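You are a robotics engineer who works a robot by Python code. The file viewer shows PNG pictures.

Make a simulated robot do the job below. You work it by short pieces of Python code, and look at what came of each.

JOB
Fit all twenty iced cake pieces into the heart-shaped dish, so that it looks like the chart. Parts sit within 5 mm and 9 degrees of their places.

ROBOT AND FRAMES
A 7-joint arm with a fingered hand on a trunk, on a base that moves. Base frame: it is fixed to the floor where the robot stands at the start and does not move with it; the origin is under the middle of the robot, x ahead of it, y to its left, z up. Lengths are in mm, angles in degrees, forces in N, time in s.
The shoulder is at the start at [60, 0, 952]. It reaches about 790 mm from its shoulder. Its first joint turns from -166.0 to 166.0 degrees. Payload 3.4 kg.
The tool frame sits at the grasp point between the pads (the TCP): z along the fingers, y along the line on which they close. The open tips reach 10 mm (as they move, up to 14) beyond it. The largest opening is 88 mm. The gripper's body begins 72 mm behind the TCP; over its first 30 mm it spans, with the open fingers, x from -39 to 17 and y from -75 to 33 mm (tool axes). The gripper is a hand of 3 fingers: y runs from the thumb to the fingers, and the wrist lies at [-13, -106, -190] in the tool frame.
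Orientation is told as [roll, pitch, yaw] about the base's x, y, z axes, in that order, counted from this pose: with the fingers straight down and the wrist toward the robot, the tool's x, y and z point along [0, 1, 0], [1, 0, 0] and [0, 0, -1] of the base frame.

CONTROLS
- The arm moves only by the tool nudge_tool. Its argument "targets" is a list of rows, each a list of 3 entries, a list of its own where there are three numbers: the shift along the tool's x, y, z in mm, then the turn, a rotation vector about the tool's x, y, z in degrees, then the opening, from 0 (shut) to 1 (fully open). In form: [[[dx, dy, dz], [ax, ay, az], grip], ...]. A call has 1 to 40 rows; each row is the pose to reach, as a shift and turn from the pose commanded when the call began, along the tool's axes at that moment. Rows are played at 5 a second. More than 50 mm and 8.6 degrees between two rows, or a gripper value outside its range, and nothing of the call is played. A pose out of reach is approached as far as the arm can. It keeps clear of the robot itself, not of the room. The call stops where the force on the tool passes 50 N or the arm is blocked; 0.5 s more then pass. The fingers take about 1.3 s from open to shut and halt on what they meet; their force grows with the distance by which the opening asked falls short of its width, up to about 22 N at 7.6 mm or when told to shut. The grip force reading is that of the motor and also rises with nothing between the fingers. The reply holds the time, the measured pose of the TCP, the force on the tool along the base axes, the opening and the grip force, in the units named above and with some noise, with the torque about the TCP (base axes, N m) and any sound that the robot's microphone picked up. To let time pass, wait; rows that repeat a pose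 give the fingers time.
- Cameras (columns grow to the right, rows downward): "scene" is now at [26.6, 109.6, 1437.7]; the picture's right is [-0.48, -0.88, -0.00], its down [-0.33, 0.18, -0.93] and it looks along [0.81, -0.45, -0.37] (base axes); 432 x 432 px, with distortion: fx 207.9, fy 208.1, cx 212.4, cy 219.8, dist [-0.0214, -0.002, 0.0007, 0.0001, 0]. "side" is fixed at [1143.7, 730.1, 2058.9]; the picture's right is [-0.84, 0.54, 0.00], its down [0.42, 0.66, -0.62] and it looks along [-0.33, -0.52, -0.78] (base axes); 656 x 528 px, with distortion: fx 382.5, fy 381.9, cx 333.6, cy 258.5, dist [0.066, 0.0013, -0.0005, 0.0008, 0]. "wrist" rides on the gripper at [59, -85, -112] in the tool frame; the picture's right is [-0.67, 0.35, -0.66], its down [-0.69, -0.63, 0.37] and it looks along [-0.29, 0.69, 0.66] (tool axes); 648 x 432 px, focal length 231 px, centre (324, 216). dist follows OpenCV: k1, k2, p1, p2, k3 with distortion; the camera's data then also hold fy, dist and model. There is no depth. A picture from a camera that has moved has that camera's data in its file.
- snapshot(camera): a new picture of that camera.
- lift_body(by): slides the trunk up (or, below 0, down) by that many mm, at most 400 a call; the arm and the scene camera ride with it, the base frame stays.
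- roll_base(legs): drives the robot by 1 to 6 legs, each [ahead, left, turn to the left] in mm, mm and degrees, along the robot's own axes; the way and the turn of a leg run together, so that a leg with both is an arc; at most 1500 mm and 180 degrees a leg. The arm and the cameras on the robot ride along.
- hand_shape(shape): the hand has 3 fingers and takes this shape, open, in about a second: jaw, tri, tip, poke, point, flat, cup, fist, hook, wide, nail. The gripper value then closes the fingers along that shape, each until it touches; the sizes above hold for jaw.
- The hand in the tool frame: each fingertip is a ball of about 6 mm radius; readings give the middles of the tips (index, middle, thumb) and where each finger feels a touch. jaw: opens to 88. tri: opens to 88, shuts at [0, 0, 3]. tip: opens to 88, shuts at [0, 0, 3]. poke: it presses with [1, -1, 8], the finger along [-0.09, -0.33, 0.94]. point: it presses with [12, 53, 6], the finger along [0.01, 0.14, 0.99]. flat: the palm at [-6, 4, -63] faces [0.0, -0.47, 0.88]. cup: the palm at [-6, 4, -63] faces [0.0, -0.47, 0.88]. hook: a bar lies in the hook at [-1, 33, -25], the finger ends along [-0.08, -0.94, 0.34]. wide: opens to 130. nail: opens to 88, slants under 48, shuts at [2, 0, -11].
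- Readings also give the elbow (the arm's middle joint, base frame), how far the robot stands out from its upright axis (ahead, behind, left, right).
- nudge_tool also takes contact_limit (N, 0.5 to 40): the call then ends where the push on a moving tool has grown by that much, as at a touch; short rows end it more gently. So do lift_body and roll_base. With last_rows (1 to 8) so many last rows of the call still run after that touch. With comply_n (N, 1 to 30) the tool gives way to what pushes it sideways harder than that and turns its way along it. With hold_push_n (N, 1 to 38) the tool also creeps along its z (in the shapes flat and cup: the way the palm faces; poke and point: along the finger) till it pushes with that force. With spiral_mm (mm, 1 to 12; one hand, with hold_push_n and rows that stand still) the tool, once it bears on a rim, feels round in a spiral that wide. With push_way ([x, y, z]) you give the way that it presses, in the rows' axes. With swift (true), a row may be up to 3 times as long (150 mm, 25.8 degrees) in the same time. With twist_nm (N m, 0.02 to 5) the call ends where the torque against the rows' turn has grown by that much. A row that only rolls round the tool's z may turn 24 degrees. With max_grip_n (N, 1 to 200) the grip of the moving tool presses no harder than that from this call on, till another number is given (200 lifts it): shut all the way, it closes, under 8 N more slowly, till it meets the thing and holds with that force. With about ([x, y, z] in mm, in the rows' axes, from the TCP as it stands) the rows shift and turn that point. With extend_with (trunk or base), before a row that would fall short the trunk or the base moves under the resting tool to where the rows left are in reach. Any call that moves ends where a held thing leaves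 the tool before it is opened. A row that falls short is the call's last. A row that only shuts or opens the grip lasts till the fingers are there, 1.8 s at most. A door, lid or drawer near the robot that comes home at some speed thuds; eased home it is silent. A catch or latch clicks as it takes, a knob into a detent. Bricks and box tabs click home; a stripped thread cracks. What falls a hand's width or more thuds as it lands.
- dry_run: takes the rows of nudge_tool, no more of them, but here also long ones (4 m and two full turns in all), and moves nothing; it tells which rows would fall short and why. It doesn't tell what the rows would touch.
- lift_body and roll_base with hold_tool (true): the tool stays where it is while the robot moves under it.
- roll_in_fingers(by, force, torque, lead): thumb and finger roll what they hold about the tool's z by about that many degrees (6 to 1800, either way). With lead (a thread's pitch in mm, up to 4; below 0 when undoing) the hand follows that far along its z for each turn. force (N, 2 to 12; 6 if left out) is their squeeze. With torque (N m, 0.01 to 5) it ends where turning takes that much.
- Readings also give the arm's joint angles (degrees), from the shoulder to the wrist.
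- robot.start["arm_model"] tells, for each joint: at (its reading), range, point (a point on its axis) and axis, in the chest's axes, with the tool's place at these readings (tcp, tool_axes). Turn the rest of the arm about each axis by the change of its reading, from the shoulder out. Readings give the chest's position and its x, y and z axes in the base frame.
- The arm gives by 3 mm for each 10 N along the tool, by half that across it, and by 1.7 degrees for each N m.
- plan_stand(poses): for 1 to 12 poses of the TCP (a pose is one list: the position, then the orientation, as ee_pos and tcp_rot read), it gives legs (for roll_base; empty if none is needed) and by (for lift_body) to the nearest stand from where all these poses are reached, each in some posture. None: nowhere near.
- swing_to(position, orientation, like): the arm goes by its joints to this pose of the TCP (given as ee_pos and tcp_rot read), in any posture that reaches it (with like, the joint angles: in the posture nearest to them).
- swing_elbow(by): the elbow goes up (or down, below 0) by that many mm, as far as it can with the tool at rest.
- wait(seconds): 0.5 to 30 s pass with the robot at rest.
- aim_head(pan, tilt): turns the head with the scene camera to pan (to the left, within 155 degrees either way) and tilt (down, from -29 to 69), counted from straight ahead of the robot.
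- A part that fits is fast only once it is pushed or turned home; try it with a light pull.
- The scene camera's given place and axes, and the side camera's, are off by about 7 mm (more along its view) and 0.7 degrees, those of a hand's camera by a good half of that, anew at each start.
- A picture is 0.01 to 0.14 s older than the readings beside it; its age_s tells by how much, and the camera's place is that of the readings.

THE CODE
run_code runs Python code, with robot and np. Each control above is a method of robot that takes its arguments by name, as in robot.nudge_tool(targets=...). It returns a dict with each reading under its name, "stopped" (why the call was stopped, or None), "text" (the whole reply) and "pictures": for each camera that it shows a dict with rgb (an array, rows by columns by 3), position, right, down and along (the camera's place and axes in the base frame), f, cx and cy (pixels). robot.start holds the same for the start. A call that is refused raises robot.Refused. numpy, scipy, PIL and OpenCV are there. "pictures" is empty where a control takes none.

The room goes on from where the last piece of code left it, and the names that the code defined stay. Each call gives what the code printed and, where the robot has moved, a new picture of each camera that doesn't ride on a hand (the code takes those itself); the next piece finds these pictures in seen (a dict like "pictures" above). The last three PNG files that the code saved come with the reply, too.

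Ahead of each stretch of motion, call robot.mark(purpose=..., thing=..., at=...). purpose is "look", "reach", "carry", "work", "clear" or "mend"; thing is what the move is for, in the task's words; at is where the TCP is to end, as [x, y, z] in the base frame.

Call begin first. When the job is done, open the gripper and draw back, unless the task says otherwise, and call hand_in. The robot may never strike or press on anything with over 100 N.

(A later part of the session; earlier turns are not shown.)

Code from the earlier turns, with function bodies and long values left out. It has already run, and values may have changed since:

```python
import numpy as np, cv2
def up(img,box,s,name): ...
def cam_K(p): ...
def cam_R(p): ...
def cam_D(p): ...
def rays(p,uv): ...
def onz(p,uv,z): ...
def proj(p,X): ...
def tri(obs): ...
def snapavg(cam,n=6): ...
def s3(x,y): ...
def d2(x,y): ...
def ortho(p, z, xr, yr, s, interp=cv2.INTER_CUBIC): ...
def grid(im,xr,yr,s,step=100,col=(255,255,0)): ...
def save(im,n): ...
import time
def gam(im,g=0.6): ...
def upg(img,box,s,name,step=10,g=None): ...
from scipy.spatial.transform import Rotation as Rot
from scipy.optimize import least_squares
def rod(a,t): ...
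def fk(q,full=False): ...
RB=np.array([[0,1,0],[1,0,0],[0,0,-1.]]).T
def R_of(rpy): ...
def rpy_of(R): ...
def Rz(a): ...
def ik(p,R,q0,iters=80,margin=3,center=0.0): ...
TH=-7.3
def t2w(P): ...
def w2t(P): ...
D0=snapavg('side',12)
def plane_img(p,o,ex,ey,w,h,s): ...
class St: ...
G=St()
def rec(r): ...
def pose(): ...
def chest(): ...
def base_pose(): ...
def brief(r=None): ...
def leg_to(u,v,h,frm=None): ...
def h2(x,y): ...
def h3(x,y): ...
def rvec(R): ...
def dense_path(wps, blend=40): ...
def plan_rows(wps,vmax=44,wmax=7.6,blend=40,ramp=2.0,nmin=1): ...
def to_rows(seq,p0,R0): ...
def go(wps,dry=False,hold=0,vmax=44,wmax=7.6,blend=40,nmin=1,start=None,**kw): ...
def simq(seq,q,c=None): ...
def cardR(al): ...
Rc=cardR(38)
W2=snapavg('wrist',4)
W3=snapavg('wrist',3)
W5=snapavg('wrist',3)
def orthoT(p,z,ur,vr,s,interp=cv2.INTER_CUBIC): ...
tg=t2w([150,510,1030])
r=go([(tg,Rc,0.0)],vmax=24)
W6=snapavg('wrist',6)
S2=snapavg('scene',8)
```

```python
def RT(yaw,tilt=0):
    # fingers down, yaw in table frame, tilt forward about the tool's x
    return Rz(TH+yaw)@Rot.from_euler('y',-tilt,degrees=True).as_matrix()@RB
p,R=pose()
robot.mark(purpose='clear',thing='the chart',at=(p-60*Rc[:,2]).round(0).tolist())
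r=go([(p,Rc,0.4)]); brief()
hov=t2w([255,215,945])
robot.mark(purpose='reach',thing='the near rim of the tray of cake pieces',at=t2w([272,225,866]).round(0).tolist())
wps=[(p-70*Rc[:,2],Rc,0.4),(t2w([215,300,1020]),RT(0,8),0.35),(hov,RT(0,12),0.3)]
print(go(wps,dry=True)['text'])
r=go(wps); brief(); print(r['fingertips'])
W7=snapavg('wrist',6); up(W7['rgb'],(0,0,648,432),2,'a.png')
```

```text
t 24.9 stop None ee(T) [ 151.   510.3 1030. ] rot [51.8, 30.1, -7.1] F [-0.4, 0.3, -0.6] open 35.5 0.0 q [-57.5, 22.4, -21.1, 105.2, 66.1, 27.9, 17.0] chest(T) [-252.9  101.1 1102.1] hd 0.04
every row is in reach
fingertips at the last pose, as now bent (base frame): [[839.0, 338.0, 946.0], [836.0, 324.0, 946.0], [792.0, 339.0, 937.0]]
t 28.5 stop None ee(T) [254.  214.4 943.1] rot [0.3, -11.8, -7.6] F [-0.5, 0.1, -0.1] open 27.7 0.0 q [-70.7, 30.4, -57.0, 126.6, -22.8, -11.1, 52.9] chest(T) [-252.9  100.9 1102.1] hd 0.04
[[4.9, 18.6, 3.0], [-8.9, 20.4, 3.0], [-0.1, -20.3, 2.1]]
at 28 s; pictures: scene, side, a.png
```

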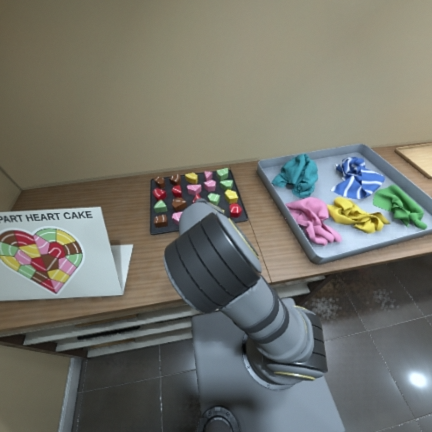

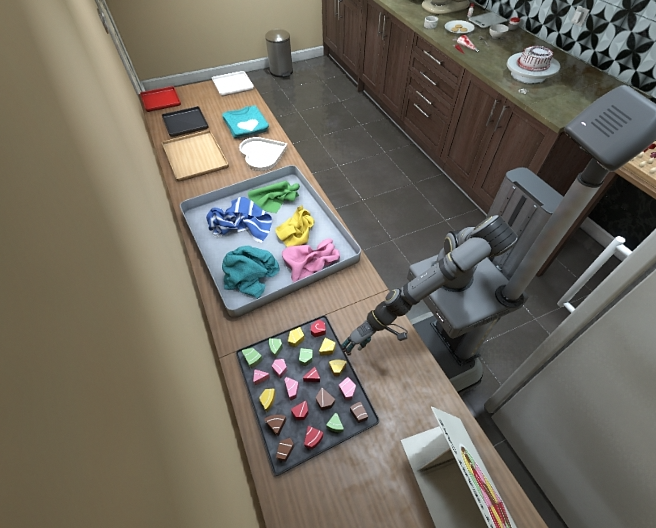

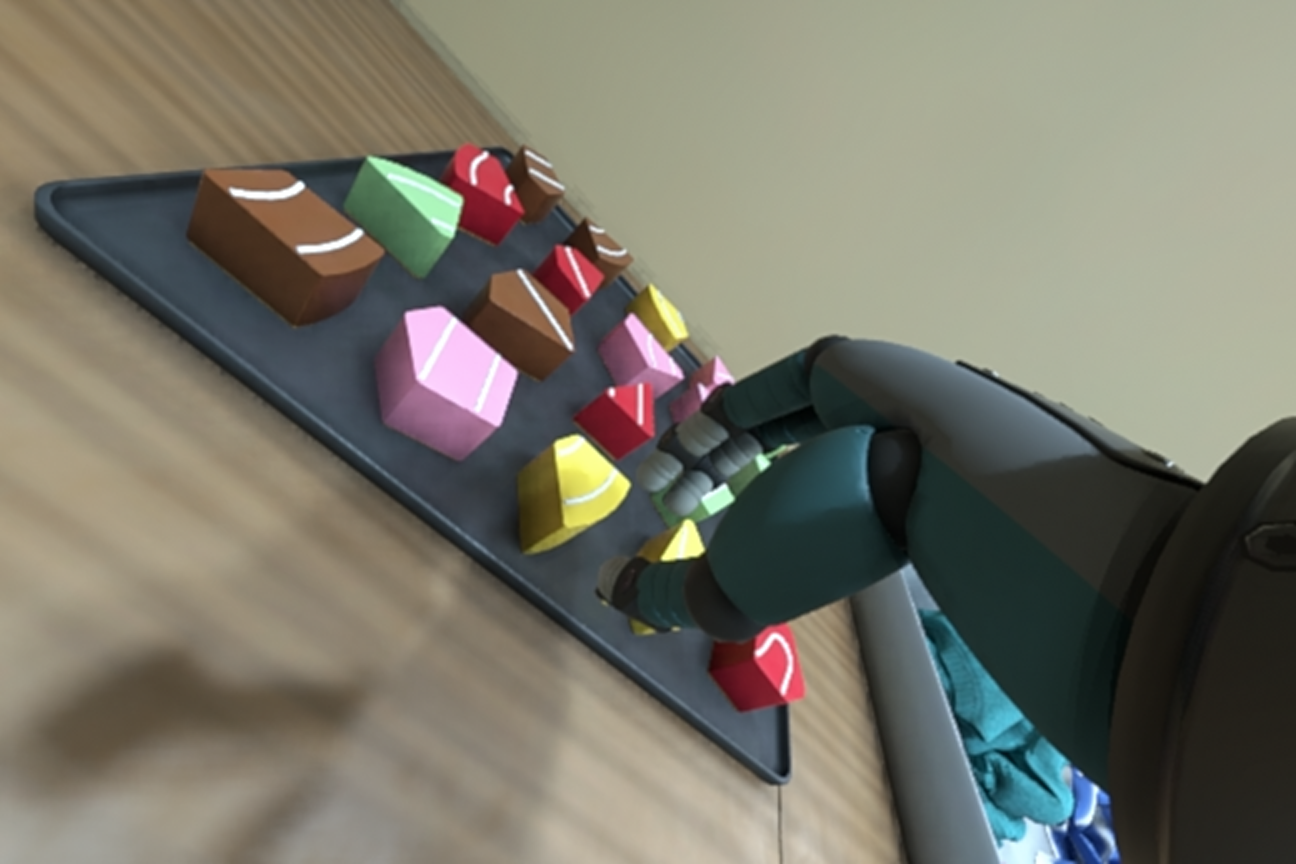

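```python
ur=(240,380);vr=(100,420)
a=grid(orthoT(W7,857,ur,vr,4),ur,vr,4,20); b=grid(orthoT(W7,888,ur,vr,4),ur,vr,4,20)
save(gam(np.vstack([a,b]),.7),'a.png')
for nm,ob in {'pink top':[(W6,(585,193.5)),(W7,h2(417,378))],
'pink bot':[(W6,(565,205)),(W7,h2(382,418))],
'pink top2':[(W6,(628.5,186)),(W7,h2(498,430))],
'pink top3':[(W6,(558,156)),(W7,h2(441,305))],
'brown top':[(W6,(620.5,116.5)),(W7,h2(574,351))],
'red':[(W6,(526,69.7)),(W7,h2(524,208))],
 }.items():
    X,e=tri(ob);print(nm,w2t(X).round(1),e)
```

```text
pink top [286.1 294.  895.8] [array([-1.3,  1.3]), array([ 2. , -0.7])]
pink bot [285.9 294.5 865.5] [array([-1.1,  1.3]), array([ 2.1, -0.9])]
pink top2 [300.3 257.8 890.6] [array([-2.4,  1.8]), array([ 2.4, -0.9])]
pink top3 [330.6 313.2 894.5] [array([-1.4,  1.4]), array([ 2. , -0.6])]
brown top [386.6 255.4 892.6] [array([-1.1,  0.7]), array([ 0.7, -0.2])]
red [460.5 340.5 897.2] [array([-0.4,  0.4]), array([ 0.4, -0.1])]
at 28 s; pictures: a.png
```

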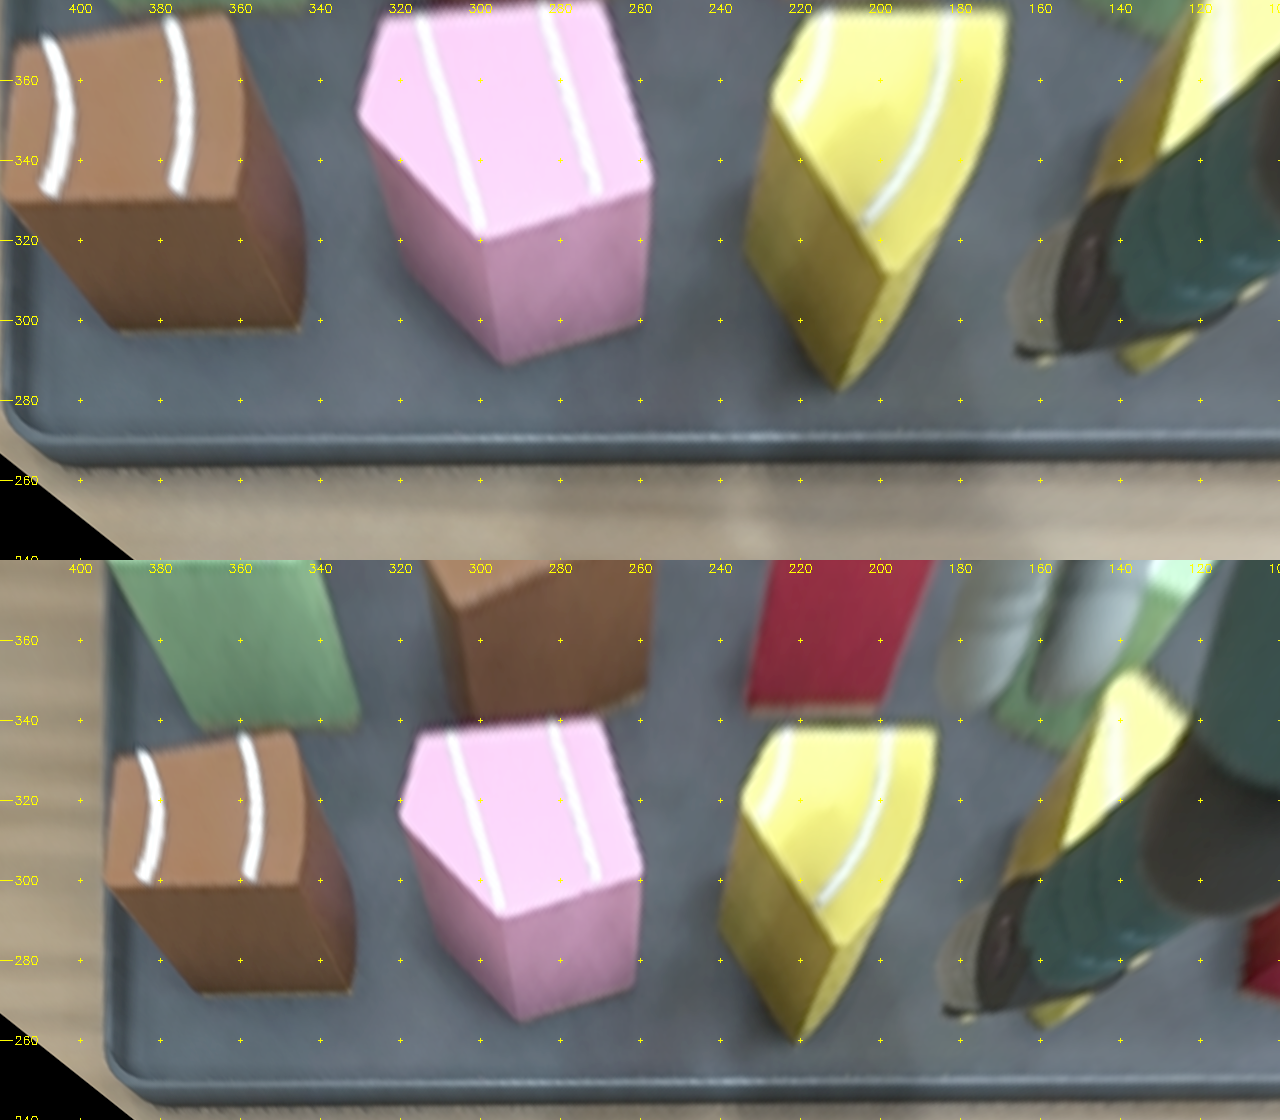

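```python
def onplaneT(p,uv,ax,val):
    d=rays(p,uv)@Rz(TH); o=w2t(p['position']); t=(val-o[ax])/d[:,ax]; return o+d*t[:,None]
print(onplaneT(D0,[d2(1145,618),d2(1255,503),d2(970,810),d2(1310,450)],1,378).round(0))
print(onplaneT(D0,[d2(1120,608),d2(1240,480)],1,330).round(0))
def snapavg(cam,n=6):
    ps=[robot.snapshot(camera=cam)['pictures'][cam] for i in range(n)]
    p=dict(ps[-1]); p['rgb']=np.clip(np.mean([q['rgb'].astype(float) for q in ps],0)+.5,0,255).astype(np.uint8)
    for k in ('position','right','down','along'): p[k]=np.mean([q[k] for q in ps],0)
    p['sd']=(np.std([q['position'] for q in ps],0),np.std([q['along'] for q in ps],0)); p['rd']=dict(G.last)
    return p
t0=time.time(); W7=snapavg('wrist',10); print(W7['sd'][0],W7['sd'][1]*57,time.time()-t0)
p,R=pose(); print('cam in tool',R.T@(W7['position']-p)); np.set_printoptions(precision=4); print(cam_R(W7)@R)
p0=robot.start; R0=R_of(p0['tcp_rot']); print(R0.T@(p0['pictures']['wrist']['position']-np.array(p0['ee_pos'])),cam_R(p0['pictures']['wrist'])@R0)
np.set_printoptions(precision=2)
```

```text
[[-446.  378.  964.]
 [-441.  378. 1259.]
 [-477.  378.  -37.]
 [-448.  378. 1356.]]
[[-481.  330.  899.]
 [-495.  330. 1229.]]
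[0. 0. 0.] [0. 0. 0.] 3.8666017055511475
cam in tool [  56.67  -84.59 -112.89]
[[-0.6692  0.3492 -0.6559]
 [-0.6865 -0.6283  0.3659]
 [-0.2844  0.6952  0.6602]]
[  57.2446  -86.0943 -111.3502] [[-0.6669  0.3491 -0.6583]
 [-0.6885 -0.6266  0.3652]
 [-0.285   0.6968  0.6582]]
at 28 s; pictures: none, as the robot has not moved
```

```python
robot.mark(purpose='reach',thing='the near rim of the tray of cake pieces',at=t2w([272,181,868]).round(0).tolist())
l1=leg_to(-265,40,0); x=t2w([-265,40,0]); l2=leg_to(-375,-20,0,frm=(x[0],x[1],TH))
r=rec(robot.roll_base(legs=[l1,l2])); brief()
W8=snapavg('wrist',5); up(W8['rgb'],(0,0,648,432),2,'a.png')
Rp=RT(0,12)
seq=plan_rows([pose()+(0.3,),(t2w([266,181,900]),Rp,0.2),(t2w([266,181,868]),Rp,0.2),(t2w([45,146,868]),Rp,0.2)])
for (q,e),s in list(zip(simq(seq,G.last['joint angles']),seq)): print(q.round(0),round(e,1),w2t(s[0]).round(0))
print(robot.dry_run(targets=to_rows(seq,*pose()))['text'])
```

```text
t 30.6 stop None ee(T) [132.2  92.9 942.9] rot [0.3, -11.8, -7.7] F [0.6, -0.3, -0.7] open 27.7 0.1 q [-70.8, 30.4, -57.2, 126.7, -22.6, -11.1, 52.8] chest(T) [-374.7  -19.3 1102.2] hd -0.0
[-69.  32. -55. 125. -22. -11.  54.] 0.0 [140.  98. 940.]
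[-63.  36. -49. 117. -23.  -9.  56.] 0.0 [165. 115. 932.]
[-56.  42. -42. 107. -24.  -5.  58.] 0.0 [199. 137. 922.]
[-50.  47. -36.  96. -24.  -0.  59.] 0.0 [232. 158. 911.]
[-44.  54. -30.  83. -24.   4.  59.] 0.0 [263. 179. 896.]
[-49.  58. -35.  87. -22.  -1.  63.] 0.0 [248. 178. 868.]
[-59.  55. -43.  99. -20.  -6.  65.] 0.0 [207. 172. 868.]
[-69.  54. -49. 110. -16. -11.  66.] 0.0 [167. 165. 868.]
[-78.  53. -54. 120. -13. -14.  66.] 0.0 [126. 159. 868.]
[-88.  52. -57. 129.  -9. -17.  66.] 0.0 [ 86. 152. 868.]
[-95.  52. -60. 136.  -6. -19.  66.] 0.0 [ 55. 148. 868.]
[-97.  52. -60. 138.  -4. -19.  66.] 0.0 [ 45. 146. 868.]
every row is in reach
fingertips at the last pose, as now bent (base frame): [[617.0, 297.0, 869.0], [616.0, 283.0, 869.0], [577.0, 297.0, 862.0]]
at 31 s; pictures: scene, side, a.png
```

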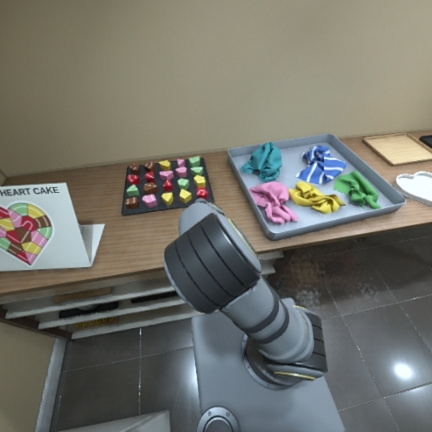

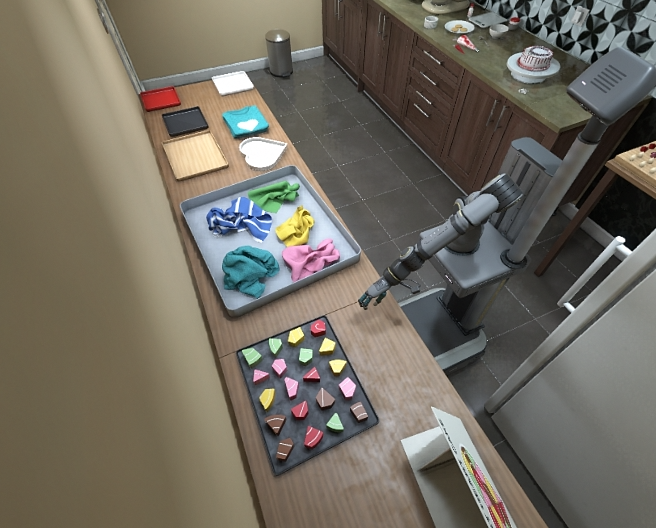

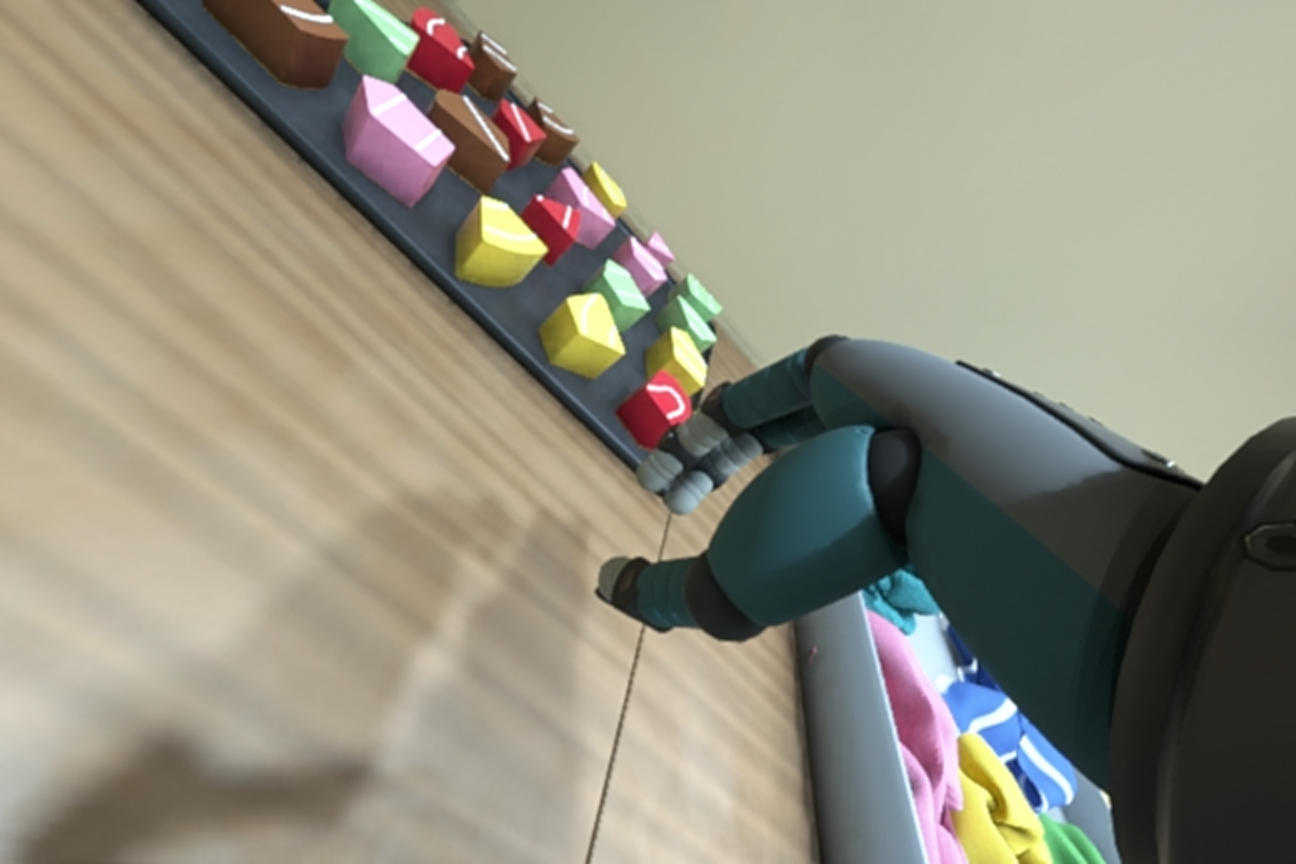

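```python
import pickle
VPX=dict(A=(652,866),N=(644,232),c1=(645,313),c2=(646,445),c3=(648,605),c4=(650,688),d1=(646,420),d2=(648,602),d3=(650,690),
L1=(497,173),L2=(312,267),L3=(268,413),L4=(376,588),L5=(467,680),L6=(530,743),
i1=(487,328),i2=(476,342),i3=(478,355),i4=(402,427),i5=(430,519),i6=(520,523),i7=(552,457),i8=(549,588),
R1=(675,215),R2=(865,180),R3=(1005,300),R4=(1024,426),R5=(935,572),R6=(848,660),R7=(765,745),
j1=(765,305),j2=(833,300),j3=(873,336),j4=(873,438),j5=(863,460),j6=(793,473),j7=(722,417),j8=(768,582))
# counter-clockwise cells seen from above (X right, Y up)
CELLS=dict(LB1='L1 L2 i2 i1',LR1='N L1 i1 c1',LG1='L2 L3 i4 i3 i2',LY1='c1 i1 i2 i3 i7 c2',LP1='i3 i4 i5 i6 i7',LY2='L3 L4 i5 i4',
LR2='c2 i7 i6 i8 c3',LG2='L4 L5 i8 i6 i5',LB2='L5 L6 c4 c3 i8',LR3='L6 A c4',
RP1='N d1 j7 j1 R1',RG1='R1 j1 j2 R2',RY1='R2 j2 j3 R3',RB1='R3 j3 j4 R4',RG2='R4 j4 j5 R5',RR1='j1 j7 j6 j5 j4 j3 j2',
RB2='d1 d2 j8 j6 j7',RP2='j6 j8 R6 R5 j5',RY2='d2 d3 R7 R6 j8',RP3='d3 A R7')
CELLS={k:v.split() for k,v in CELLS.items()}; NAMES=list(CELLS)
S2_=np.sqrt(2)
def outl(t,a):
    # right half of the outline; t in units of a from the tip (0..1 straight, 1..1+pi/2 arc)
    t=np.asarray(t,float); ph=-np.pi/4+(t-1)*2
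    return np.where((t<=1)[...,None],np.stack([t/S2_,t/S2_],-1),np.stack([.5/S2_+.5*np.cos(ph),1.5/S2_+.5*np.sin(ph)],-1))*a
TN=1+np.pi/2
tt=np.linspace(0,TN,2000); OL=outl(tt,1.0)
def hom(h,P):
    H=np.r_[h,1].reshape(3,3); Q=np.c_[P,np.ones(len(P))]@H.T; return Q[:,:2]/Q[:,2:]
extra=[(266,375),(1028,385),(482,172),(805,166)]
keys=list(VPX); PX=(np.array([VPX[k] for k in keys]+extra,float)-[652,866])/[446,-446]
def res(h):
    Q=hom(h,PX); r=[]
    for k,q in zip(keys+['L']*4,Q):
        if k=='A': r+=list(q)
        elif k=='N': r+=[q[0],q[1]-S2_]
        elif k[0] in 'cd': r.append(q[0])
        elif k[0] in 'LR':
            qq=np.array([abs(q[0]),q[1]])
            r.append((qq[0]-qq[1])/S2_ if qq.sum()/S2_<1 else np.linalg.norm(qq-[.5/S2_,1.5/S2_])-.5)
    return np.array(r)*146
s=least_squares(res,[1,0,0,0,1,0,0,0]); print(s.x,np.round(s.fun,1))
Q=hom(s.x,PX); LAY={}
for k,q in zip(keys,Q):
    if k in 'AN': continue
    if k[0] in 'cd': LAY[k]=np.array([q[1]])
    elif k[0] in 'LR': LAY[k]=np.array([tt[np.argmin(np.linalg.norm(OL-[abs(q[0]),q[1]],axis=1))]])
    else: LAY[k]=q
LAY0={k:v.copy() for k,v in LAY.items()}
def vpos(k,L,a):
    if k=='A': return np.zeros(2)
    if k=='N': return np.array([0,S2_*a])
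    if k[0] in 'cd': return np.array([0,L[k][0]*a])
    if k[0] in 'LR': return outl(L[k][0],a)*[1 if k[0]=='R' else -1,1]
    return L[k]*a
def tpar(k,L): return 0. if k=='A' else TN if k=='N' else L[k][0]
NARC=8
def cell_poly(nm,L,a):
    ks=CELLS[nm]; pts=[]; kind=[]
    for k,k2 in zip(ks,ks[1:]+ks[:1]):
        if k[0] in 'LRAN' and k2[0] in 'LRAN':
            t0,t1=tpar(k,L),tpar(k2,L)
            n=NARC if (nm in ('LB1','LR1','LG1','LY2','RG1','RY1','RB1','RG2')) else 1
            for t in np.linspace(t0,t1,n+1)[:-1]: pts.append(outl(t,a)*[1 if nm[0]=='R' else -1,1]); kind.append(1)
        else: pts.append(vpos(k,L,a)); kind.append(0)
    return np.array(pts),np.array(kind)
def inset(P,g):
    E=np.roll(P,-1,0)-P; E/=np.linalg.norm(E,axis=1)[:,None]; Nn=np.c_[-E[:,1],E[:,0]]
    N0=np.roll(Nn,1,0); g=np.broadcast_to(g,len(P)); g0=np.roll(g,1)
    c=(Nn*N0).sum(1); det=np.maximum(1-c*c,1e-9)
    al=np.where(det>1e-4,(g-c*g0)/det,g/2); be=np.where(det>1e-4,(g0-c*g)/det,g0/2)
    return P+al[:,None]*Nn+be[:,None]*N0
def centroid(P):
    x,y=P.T; x1,y1=np.roll(P,-1,0).T; c=x*y1-x1*y; A=c.sum()/2
    return np.array([((x+x1)*c).sum(),((y+y1)*c).sum()])/(6*A),A
HA=147.; GAP=0.7
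for n in NAMES:
    P,k=cell_poly(n,LAY,HA); print(n,centroid(P)[0].round(1),round(centroid(P)[1]),end='; ')
# initial poses from the side camera: table frame (u,v); piece-local = heart frame minus centroid
ur=(260,620);vr=(-10,430); sc=3
O=orthoT(D0,890,ur,vr,sc)
save(grid(O,ur,vr,sc,50),'a.png')
```

```text
[ 0.97  0.01  0.   -0.01  0.95 -0.    0.   -0.03] [ 0.3 -0.4 -0.3  0.5 -0.2 -0.3 -0.2  0.2 -0.3 -0.2  0.2  0.  -0.9  0.2 -0.4 -0.2 -0.1 -1.8 -0.4 -0.6  0.1  0.2 -0.2 -0.4  0.8  0.4  0.4  1.3]
LB1 [-73.8 202.5] 2215; LR1 [-28.1 200.5] 2266; LG1 [-95.6 167. ] 2483; LY1 [-23.7 158.1] 2075; LP1 [-56.6 134.5] 1770; LY2 [-96.7 123. ] 1891; LR2 [-17.8 110. ] 1748; LG2 [-59.7  89.6] 1810; LB2 [-26.7  64.9] 1927; LR3 [-12.9  31.6] 1089; RP1 [ 15.6 176.7] 1990; RG1 [ 45.  208.4] 2026; RY1 [ 87.6 196. ] 1843; RB1 [100.5 158.7] 1923; RG2 [ 97.1 122.8] 1458; RR1 [ 52.9 155.2] 2217; RB2 [ 20.5 115.2] 2356; RP2 [64.2 99.2] 2168; RY2 [29.  65.8] 2258; RP3 [12.4 30.9] 1035;
at 31 s; pictures: a.png
```

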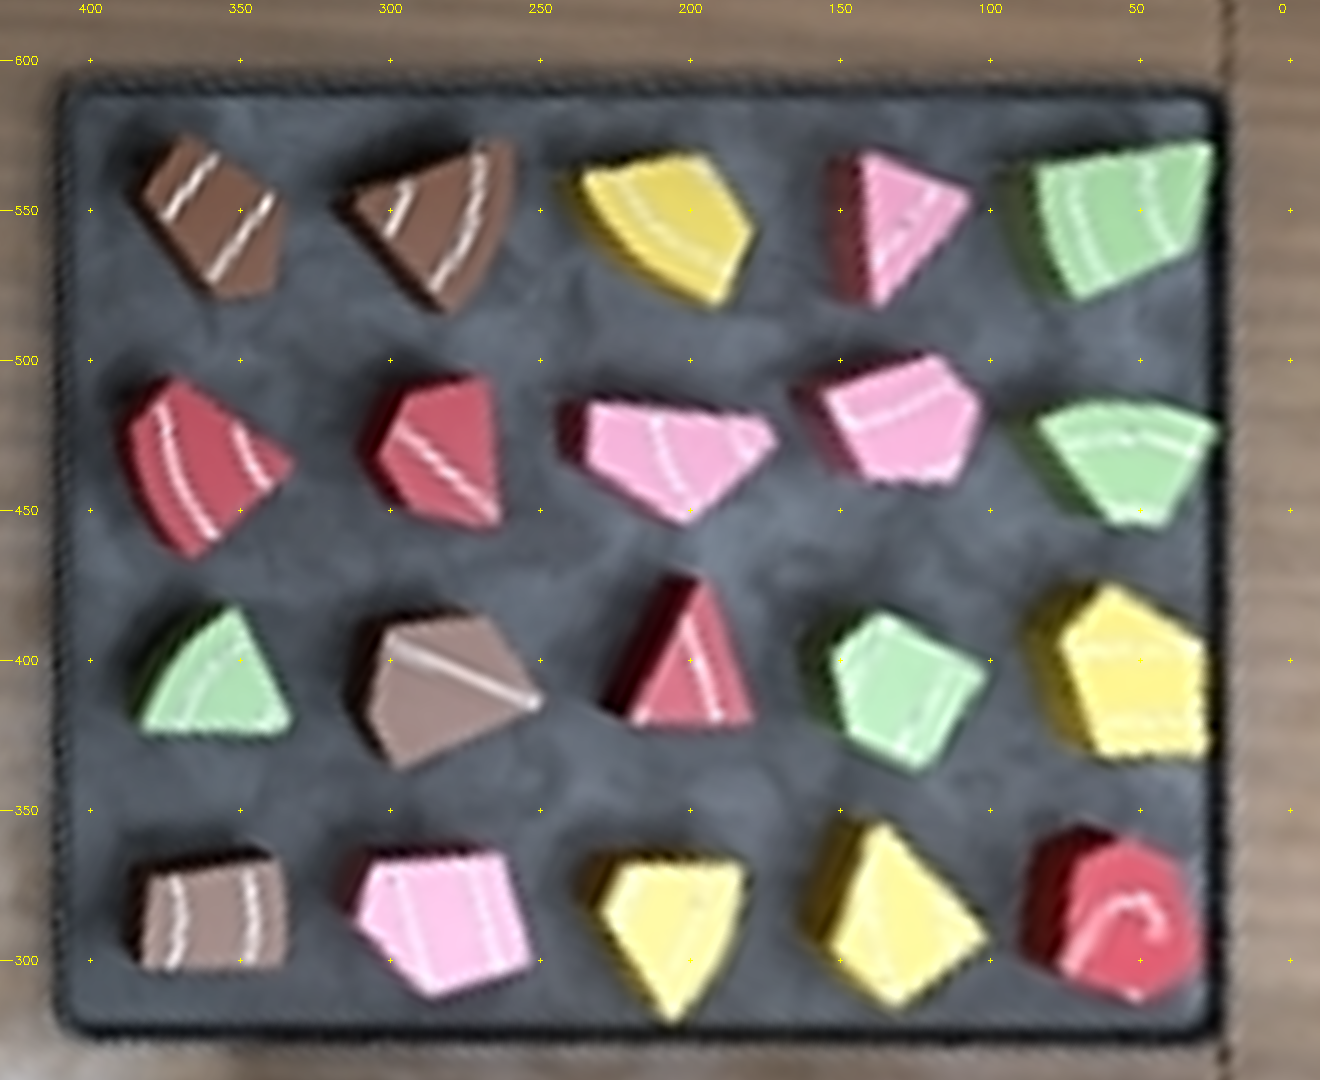

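```python
COR=dict(LB2=dict(L5=(188,135),L6=(143,195),c4=(220,297),c3=(275,293),i8=(287,205)),LB1=dict(L1=(450,312),L2=(512,145),i1=(352,208)),
LY2=dict(L3=(580,180),L4=(715,305),i5=(755,232),i4=(700,153)),RP3=dict(d3=(867,150),A=(873,305),R7=(970,198)),
LG1=dict(L2=(1035,170),L3=(1078,300),i4=(1200,250),i2=(1212,143)),LR1=dict(N=(128,432),L1=(190,557),i1=(293,463),c1=(175,378)),
LR2=dict(c3=(500,525),c2=(488,378),i7=(400,395),i6=(378,455),i8=(410,510)),RP1=dict(N=(765,417),d1=(590,403),j7=(588,470),j1=(685,523),R1=(778,440)),
LP1=dict(i3=(825,393),i4=(865,480),i5=(950,482),i6=(980,405),i7=(935,355)),RG1=dict(R1=(1038,425),j1=(1115,523),j2=(1165,525),R2=(1217,430)),
RG2=dict(R5=(233,605),R4=(138,733),j4=(283,735)),RB2=dict(d2=(543,702),j8=(485,615),j6=(385,630),j7=(368,705),d1=(398,770)),
LR3=dict(L6=(753,722),A=(702,578),c4=(630,724)),LG2=dict(L4=(925,772),L5=(988,678),i8=(878,610),i6=(830,655),i5=(843,733)),
RY2=dict(R7=(1097,757),R6=(1207,757),j8=(1200,642),d2=(1112,582),d3=(1058,645)),RB1=dict(R3=(277,858),j3=(148,878),j4=(140,968),R4=(283,968)),
RP2=dict(R6=(532,963),R5=(503,853),j5=(375,856),j6=(355,915),j8=(432,997)),RY1=dict(R3=(672,1022),R2=(745,863),j2=(625,862),j3=(600,912)),
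LY1=dict(i2=(880,822),i7=(828,950),c2=(897,1008),c1=(988,935)),RR1=dict(j7=(1060,968),j6=(1140,1003),j2=(1130,838)))
CN={n:centroid(cell_poly(n,LAY,HA)[0])[0]/HA for n in NAMES}   # fixed local origins, in units of a
def R2(a):
    a=np.radians(a); return np.array([[np.cos(a),-np.sin(a)],[np.sin(a),np.cos(a)]])
def rigid2(A,B):
    a=A-A.mean(0);b=B-B.mean(0); th=np.degrees(np.arctan2((a[:,0]*b[:,1]-a[:,1]*b[:,0]).sum(),(a*b).sum()))
    t=B.mean(0)-R2(th)@A.mean(0); return np.r_[t,th],np.sqrt((b*b).sum()/(a*a).sum()),np.linalg.norm(A@R2(th).T+t-B,axis=1)
PP={}
for n,c in COR.items():
    A=np.array([vpos(k,LAY,HA)-CN[n]*HA for k in c]); B=t2w([[620-y/3,430-x/3,0] for x,y in c.values()])[:,:2]
    PP[n],s_,e=rigid2(A,B); print(n,w2t(np.r_[PP[n][:2],0])[:2].round(0),round(PP[n][2]),round(s_,2),e.round(1))
def shape(n,L=None,a=None,g=None):
    L=L or LAY; a=a or HA; g=GAP if g is None else g
    P,k=cell_poly(n,L,a); return inset(P,g)-CN[n]*a
def draw(p,polys,s=2,box=None,g=.8):
    im=gam(p['rgb'],g); x0,y0,x1,y1=box or (0,0,im.shape[1],im.shape[0])
    im=cv2.resize(im[y0:y1,x0:x1],None,fx=s,fy=s,interpolation=cv2.INTER_CUBIC)
    for P3,col in polys:
        if (((P3-p['position'])@cam_R(p)[2])<20).any(): continue
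        uv=(proj(p,P3)-[x0,y0]+.5)*s-.5
        cv2.polylines(im,[np.round(uv*16).astype(np.int32)],True,col,1,cv2.LINE_AA,4)
    return im
def top3(n,pp,z): 
    P=shape(n)@R2(pp[2]).T+pp[:2]; return np.c_[P,np.full(len(P),z)]
for W,f in ((W2,'a.png'),(W7,'b.png'),(W6,'c.png')):
    save(draw(W,[(top3(n,PP[n],892),(0,255,255)) for n in NAMES]),f)
```

```text
LB2 [546. 356.] -180 0.93 [2.2 1.7 5.5 3.8 3. ]
LB1 [547. 281.] 126 0.88 [5.5 5.4 2.4]
LY2 [546. 206.] -81 0.93 [3.9 3.7 0.1 0.8]
RP3 [547. 129.] -95 0.92 [2.  2.5 2.5]
LG1 [549.  56.] -65 0.95 [2.9 3.2 0.4 1.5]
LR1 [464. 364.] 41 0.88 [3.  5.9 3.2 3.9]
LR2 [469. 282.] -93 0.92 [1.9 2.9 2.1 1.7 3.1]
RP1 [469. 205.] 168 0.91 [2.2 3.5 3.8 1.2 4.6]
LP1 [479. 128.] -26 0.91 [3.6 2.2 2.4 2.9 0.9]
RG1 [468.  52.] -106 0.87 [3.5 4.  4.6 5.2]
RG2 [391. 357.] 79 0.95 [2.  1.8 0.4]
RB2 [391. 281.] 17 0.89 [4.4 4.  2.  3.7 3.5]
LR3 [395. 198.] 57 0.95 [2.  2.  0.5]
LG2 [390. 130.] 5 0.97 [2.2 3.  2.1 1.3 2.2]
RY2 [393.  51.] -141 0.96 [0.9 1.4 2.9 1.  2.5]
RB1 [314. 357.] -102 0.92 [4.  1.8 3.  2.8]
RP2 [315. 281.] -37 0.97 [1.9 1.1 1.1 1.9 0.6]
RY1 [312. 204.] -170 0.95 [1.9 2.5 1.2 1. ]
LY1 [314. 129.] -150 0.93 [2.5 0.9 3.  3.7]
RR1 [313.  53.] -81 0.92 [1.8 1.6 3.4]
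at 31 s; pictures: a.png, b.png, c.png
```

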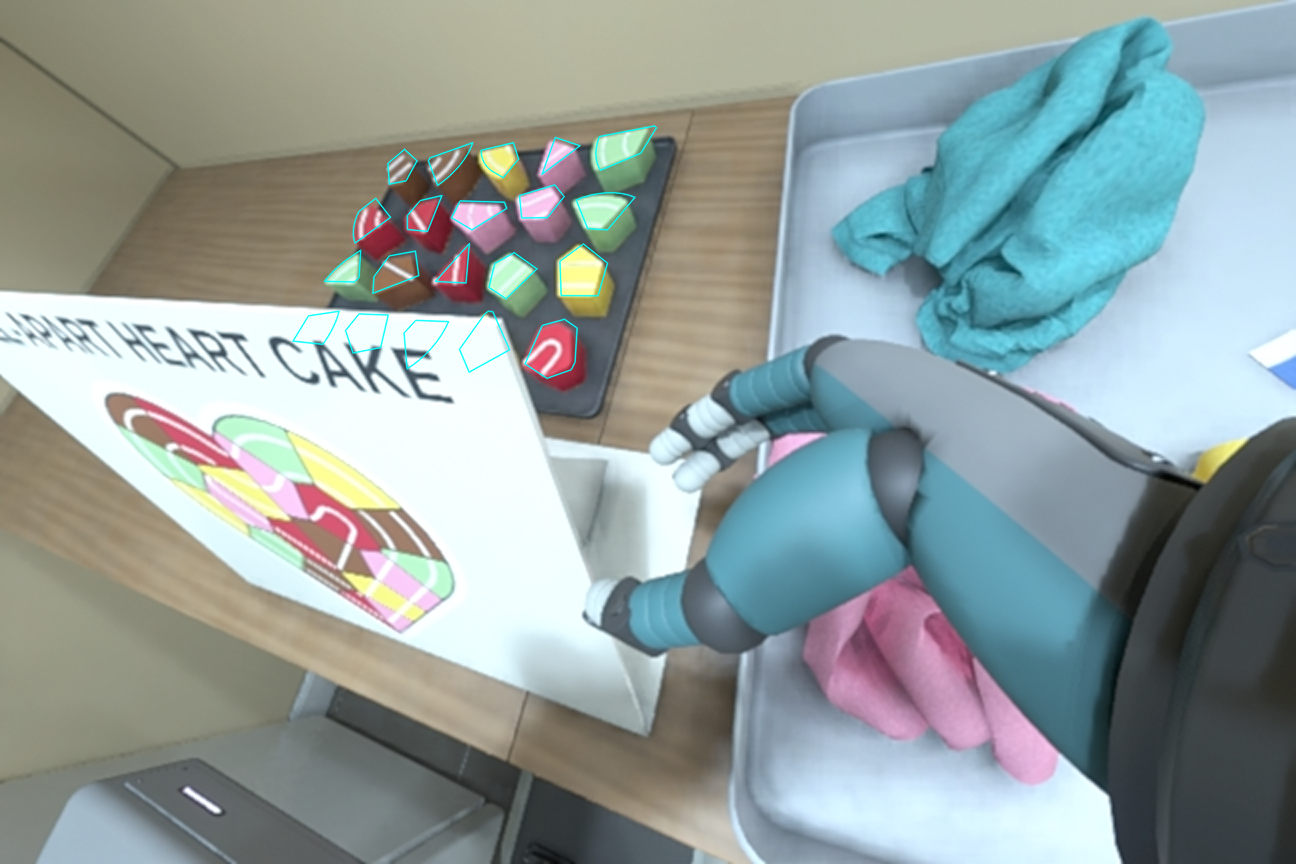

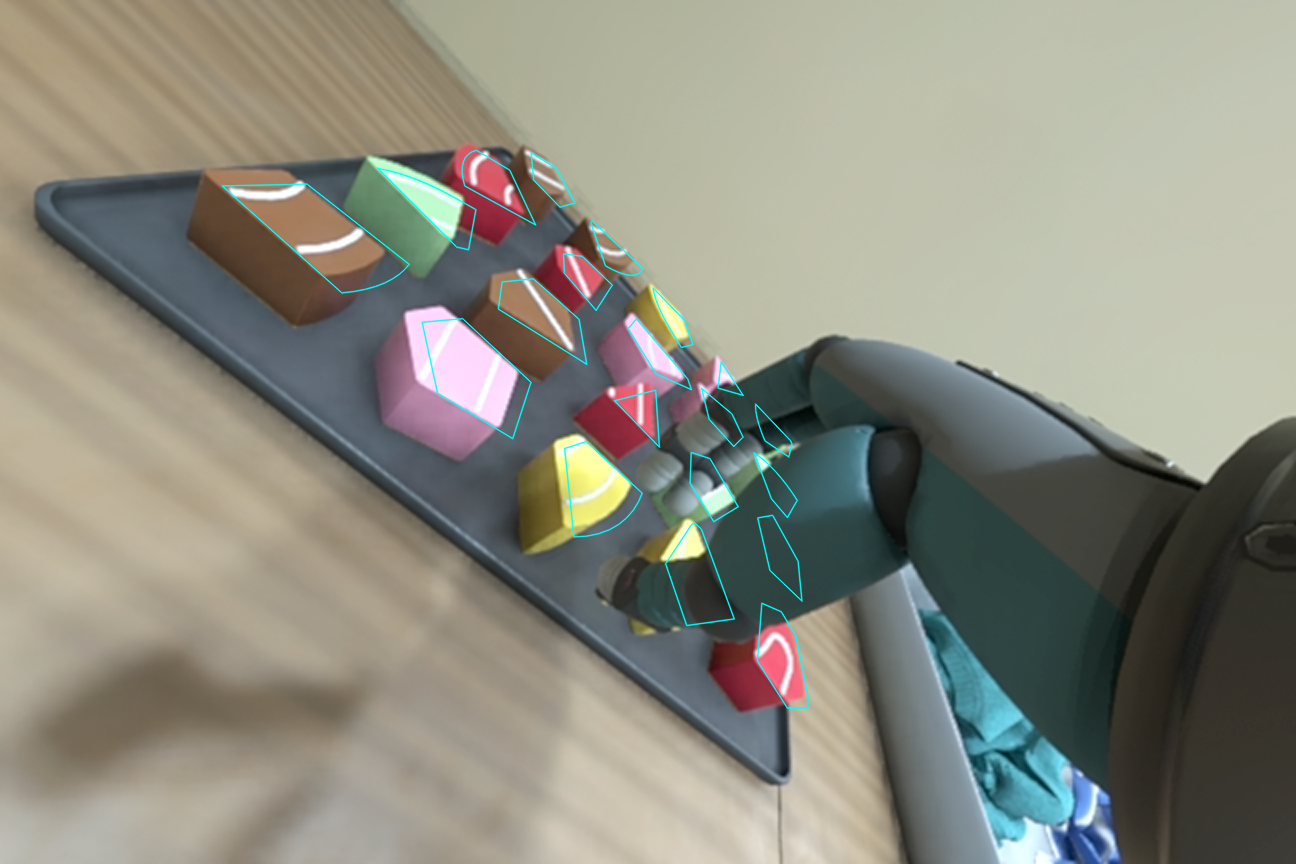

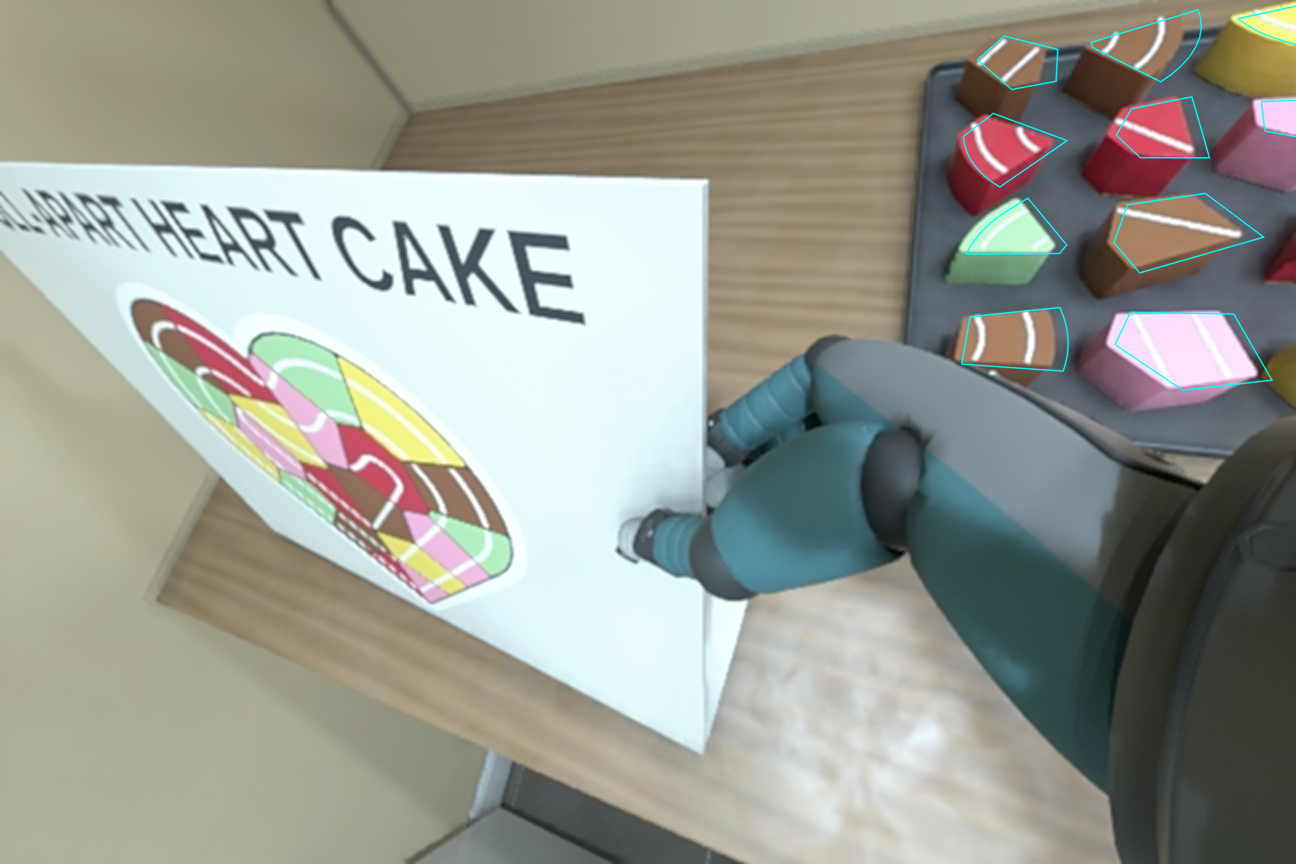

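```python
from scipy.ndimage import map_coordinates, gaussian_filter1d
from scipy.sparse import lil_matrix
_p=robot.start; _R=R_of(_p['tcp_rot'])
CAMT=np.array([58.6,-85.0,-112.3]); CAMR=cam_R(W2)@R_of([52.1,30.0,-7.2])   # nominal mount: tool -> cam
def hand_mask(tips,extra=None):
    m=np.zeros((864,1296),np.uint8)
    cv2.fillPoly(m,[np.array([(800,345),(830,330),(900,336),(960,354),(1170,448),(1200,476),(1240,431),(1296,411),(1296,864),(1105,864),(1104,792),(1026,738),(946,643),(903,568),(760,648),(720,658),(676,612),(696,548),(736,481),(806,428)],np.int32)],1)
    c=(np.array(tips,float)-CAMT)@CAMR.T; uv=(c[:,:2]/c[:,2:]*230.6+[324,216])*2
    I=lambda x:tuple(int(a) for a in x)
    cv2.line(m,(815,378),(722,412),1,76); cv2.line(m,(800,420),(745,450),1,56)
    cv2.line(m,(715,412),I(uv[0]+[4,-2]),1,62); cv2.line(m,(745,445),I(uv[1]+[4,-2]),1,58)
    cv2.line(m,(722,600),I(uv[2]+[38,2]),1,86); cv2.line(m,I(uv[2]+[38,2]),I(uv[2]+[4,0]),1,66); cv2.line(m,(722,565),I(uv[2]+[38,2]),1,76)
    for e in extra or []: cv2.fillPoly(m,[np.array(e,np.int32)],1)
    return cv2.resize(cv2.dilate(m,np.ones((7,7),np.uint8)),(648,432),interpolation=cv2.INTER_NEAREST)>0
def prep(p,tips=None,extra=None):
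    p['mask']=hand_mask(tips if tips is not None else p['rd']['fingertips'],extra)
    p['lin']=(p['rgb']/255.).astype(np.float32)
    p['Rw']=cam_R(p); return p
CAL=np.zeros(7)   # dt (cam axes, mm), dr (deg), df (%)
def cam_fix(p,cal,d=None):
    R=p['Rw'] if 'Rw' in p else cam_R(p)
    t=np.array(p['position'])+R.T@cal[:3]; R=Rot.from_rotvec(np.radians(cal[3:6])).as_matrix()@R
    if d is not None: t=t+d[:3]; R=R@Rot.from_rotvec(np.radians(d[3:6])).as_matrix()
    return t,R,p['f']*(1+cal[6]/100)
PPT=np.array([323.5,215.5])
def pj(c,X):
    x=(X-c[0])@c[1].T; return x[...,:2]/x[...,2:]*c[2]+PPT
def aspic(p,c):
    q=dict(p); q['position']=c[0]; q['right'],q['down'],q['along']=c[1]; q['f']=c[2]; q['cx'],q['cy']=PPT; return q
def occluded(X,o,P,z0,z1,eps=0.0):
    # does the segment from X to o pass through the convex prism P (ccw), z0..z1
    E=np.roll(P,-1,0)-P; Nn=np.c_[E[:,1],-E[:,0]]; Nn/=np.linalg.norm(Nn,axis=1)[:,None]
    A=np.vstack([np.c_[Nn,np.zeros(len(P))],[0,0,1],[0,0,-1]]); b=np.r_[(Nn*P).sum(1),z1,-z0]+eps
    d=o-X; den=d@A.T; num=b-X@A.T
    with np.errstate(divide='ignore',invalid='ignore'): t=num/den
    tin=np.where(den<0,t,-np.inf).max(1); tout=np.where(den>0,t,np.inf).min(1)
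    return (np.maximum(tin,0)<np.minimum(tout,1))
def corner_flags(P):
    E=np.roll(P,-1,0)-P; E/=np.linalg.norm(E,axis=1)[:,None]; c=(E*np.roll(E,1,0)).sum(1)
    return np.degrees(np.arccos(np.clip(c,-1,1)))
def edge_samples(P,step=2.0):
    turn=corner_flags(P); L=np.linalg.norm(np.roll(P,-1,0)-P,axis=1); cs=np.r_[0,np.cumsum(L)]
    s=np.arange(step/2,cs[-1],step); i=np.searchsorted(cs,s)-1; f=(s-cs[i])/L[i]; ok=np.ones(len(s),bool)
    for k in np.where(turn>18)[0]:
        d=np.abs(s-cs[k]); d=np.minimum(d,cs[-1]-d); ok&=d>(2.0+4.5*(turn[k]/110)**2)
    return i[ok],f[ok]
def find_edges(img,uv,nrm,rng,prior=0.5):
    offs=np.arange(-rng-1.5,rng+1.51,0.25); tn=np.c_[-nrm[:,1],nrm[:,0]]
    prof=0
    for a in (-0.8,0,0.8):
        Q=uv[:,None]+nrm[:,None]*offs[None,:,None]+tn[:,None]*a
        prof=prof+np.stack([map_coordinates(img[...,c],[Q[...,1],Q[...,0]],order=1,mode='nearest') for c in range(3)],-1)/3
    g=np.linalg.norm(gaussian_filter1d(prof,2.0,axis=1,order=1),axis=2)*4
    pk=np.zeros_like(g,bool); pk[:,1:-1]=(g[:,1:-1]>=g[:,:-2])&(g[:,1:-1]>g[:,2:]); pk&=np.abs(offs)<=rng
    sc=np.where(pk,np.minimum(g,0.12)*np.exp(-prior*(offs/rng)**2)+g*1e-2,0); j=np.clip(sc.argmax(1),1,len(offs)-2); ar=np.arange(len(j))
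    a,b,c=g[ar,j-1],g[ar,j],g[ar,j+1]; off=offs[j]+0.25*0.5*np.clip((a-c)/np.minimum(a-2*b+c,-1e-9),-1,1)
    cin=prof[ar,np.clip(j-6,0,None)]; cout=prof[ar,np.clip(j+6,None,len(offs)-1)]
    return off,np.where(sc[ar,j]>0,b,0),cin,cout
STRIPE=[12.,36.,60.]
def heart_depth(Ph,a):
    q=np.c_[np.abs(Ph[:,0]),Ph[:,1]]; o=OL[::4]*a
    return np.sqrt(((q[:,None]-o[None])**2).sum(2).min(1))
def measure(p,c,polys,zt,zb,rng,names=None,bottom=True,occ_extra=(),step=2.0,thr=0.012):
    # polys: name->(world polygon, local polygon); zt,zb: name->z
    out=[]
    for n in names or polys:
        P,Pl=polys[n]; i,f=edge_samples(Pl,step); P1=np.roll(P,-1,0)
        xy=P[i]+(P1[i]-P[i])*f[:,None]; E=P1[i]-P[i]; E/=np.linalg.norm(E,axis=1)[:,None]; Nn=np.c_[E[:,1],-E[:,0]]
        v=c[0][:2]-xy; face=(v*Nn).sum(1)/np.linalg.norm(np.c_[v,np.full(len(v),c[0][2]-zt[n])],axis=1)
        for lev,z in ((1,zt[n]),(0,zb[n]))[:2 if bottom else 1]:
            X=np.c_[xy,np.full(len(xy),z)]
            ok=((X-c[0])@c[1][2]>30)&((face>0.12) if lev==0 else (face>0.10)|(face<0.0))
            uv=pj(c,X); t=pj(c,X+np.c_[E,0*f])-uv; sc_t=np.linalg.norm(t,axis=1); t/=sc_t[:,None]
            nr=np.c_[t[:,1],-t[:,0]]; o2=pj(c,X+np.c_[Nn,0*f])-uv; sg=np.sign((o2*nr).sum(1)); nr*=sg[:,None]
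            ok&=(uv[:,0]>4)&(uv[:,0]<643)&(uv[:,1]>4)&(uv[:,1]<427)
            if not ok.any(): continue
            ui=np.clip(np.round(uv).astype(int),0,[647,431]); ok&=~p['mask'][ui[:,1],ui[:,0]]
            for m in polys:
                if m!=n and ok.any(): ok&=~occluded(X+[0,0,0.9*lev],c[0],polys[m][0],zb[m],zt[m],0.6)
            for fn in occ_extra: ok&=~fn(X,c[0])
            if not ok.any(): continue
            off,g,cin,cout=find_edges(p['lin'],uv[ok],nr[ok],rng)
            k=np.where(ok)[0]; good=g>thr
            if lev==1:
                dd=heart_depth(Pl[i[k]]+(np.roll(Pl,-1,0)-Pl)[i[k]]*f[k,None]+CN[n]*HA,HA)
                good&=np.min(np.abs(dd[:,None]-np.array(STRIPE)),1)>2.6
            k=k[good]
            if len(k): out.append(dict(n=n,lev=lev,i=i[k],f=f[k],uv=uv[k]+nr[k]*off[good,None],nr=nr[k],w=np.minimum(1,g[good]/0.04)*np.sqrt(np.minimum(1,sc_t[k]*step/1.5)),off=off[good],cin=cin[good],cout=cout[good]))
    return out
tips_by={}
prep(W2,[[5.1,32.6,4.4],[-9.0,30.8,2.6],[0.0,-27.8,2.7]],[[(0,280),(520,310),(720,760),(0,864)]])
shut=[[5,4,3],[-9,4,3],[0,-5,2]]
prep(W3,shut,[[(0,203),(680,155),(760,760),(0,864)]]); prep(W5,shut,[[(0,203),(690,168),(760,760),(0,864)]]); prep(W6,shut); prep(W7); prep(W8)
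im=W7['rgb'].copy(); im[W7['mask']]//=3; up(im,(0,0,648,432),2,'a.png')
im=W2['rgb'].copy(); im[W2['mask']]//=3; up(im,(0,0,648,432),2,'b.png')
```

```text
at 31 s; pictures: a.png, b.png
```

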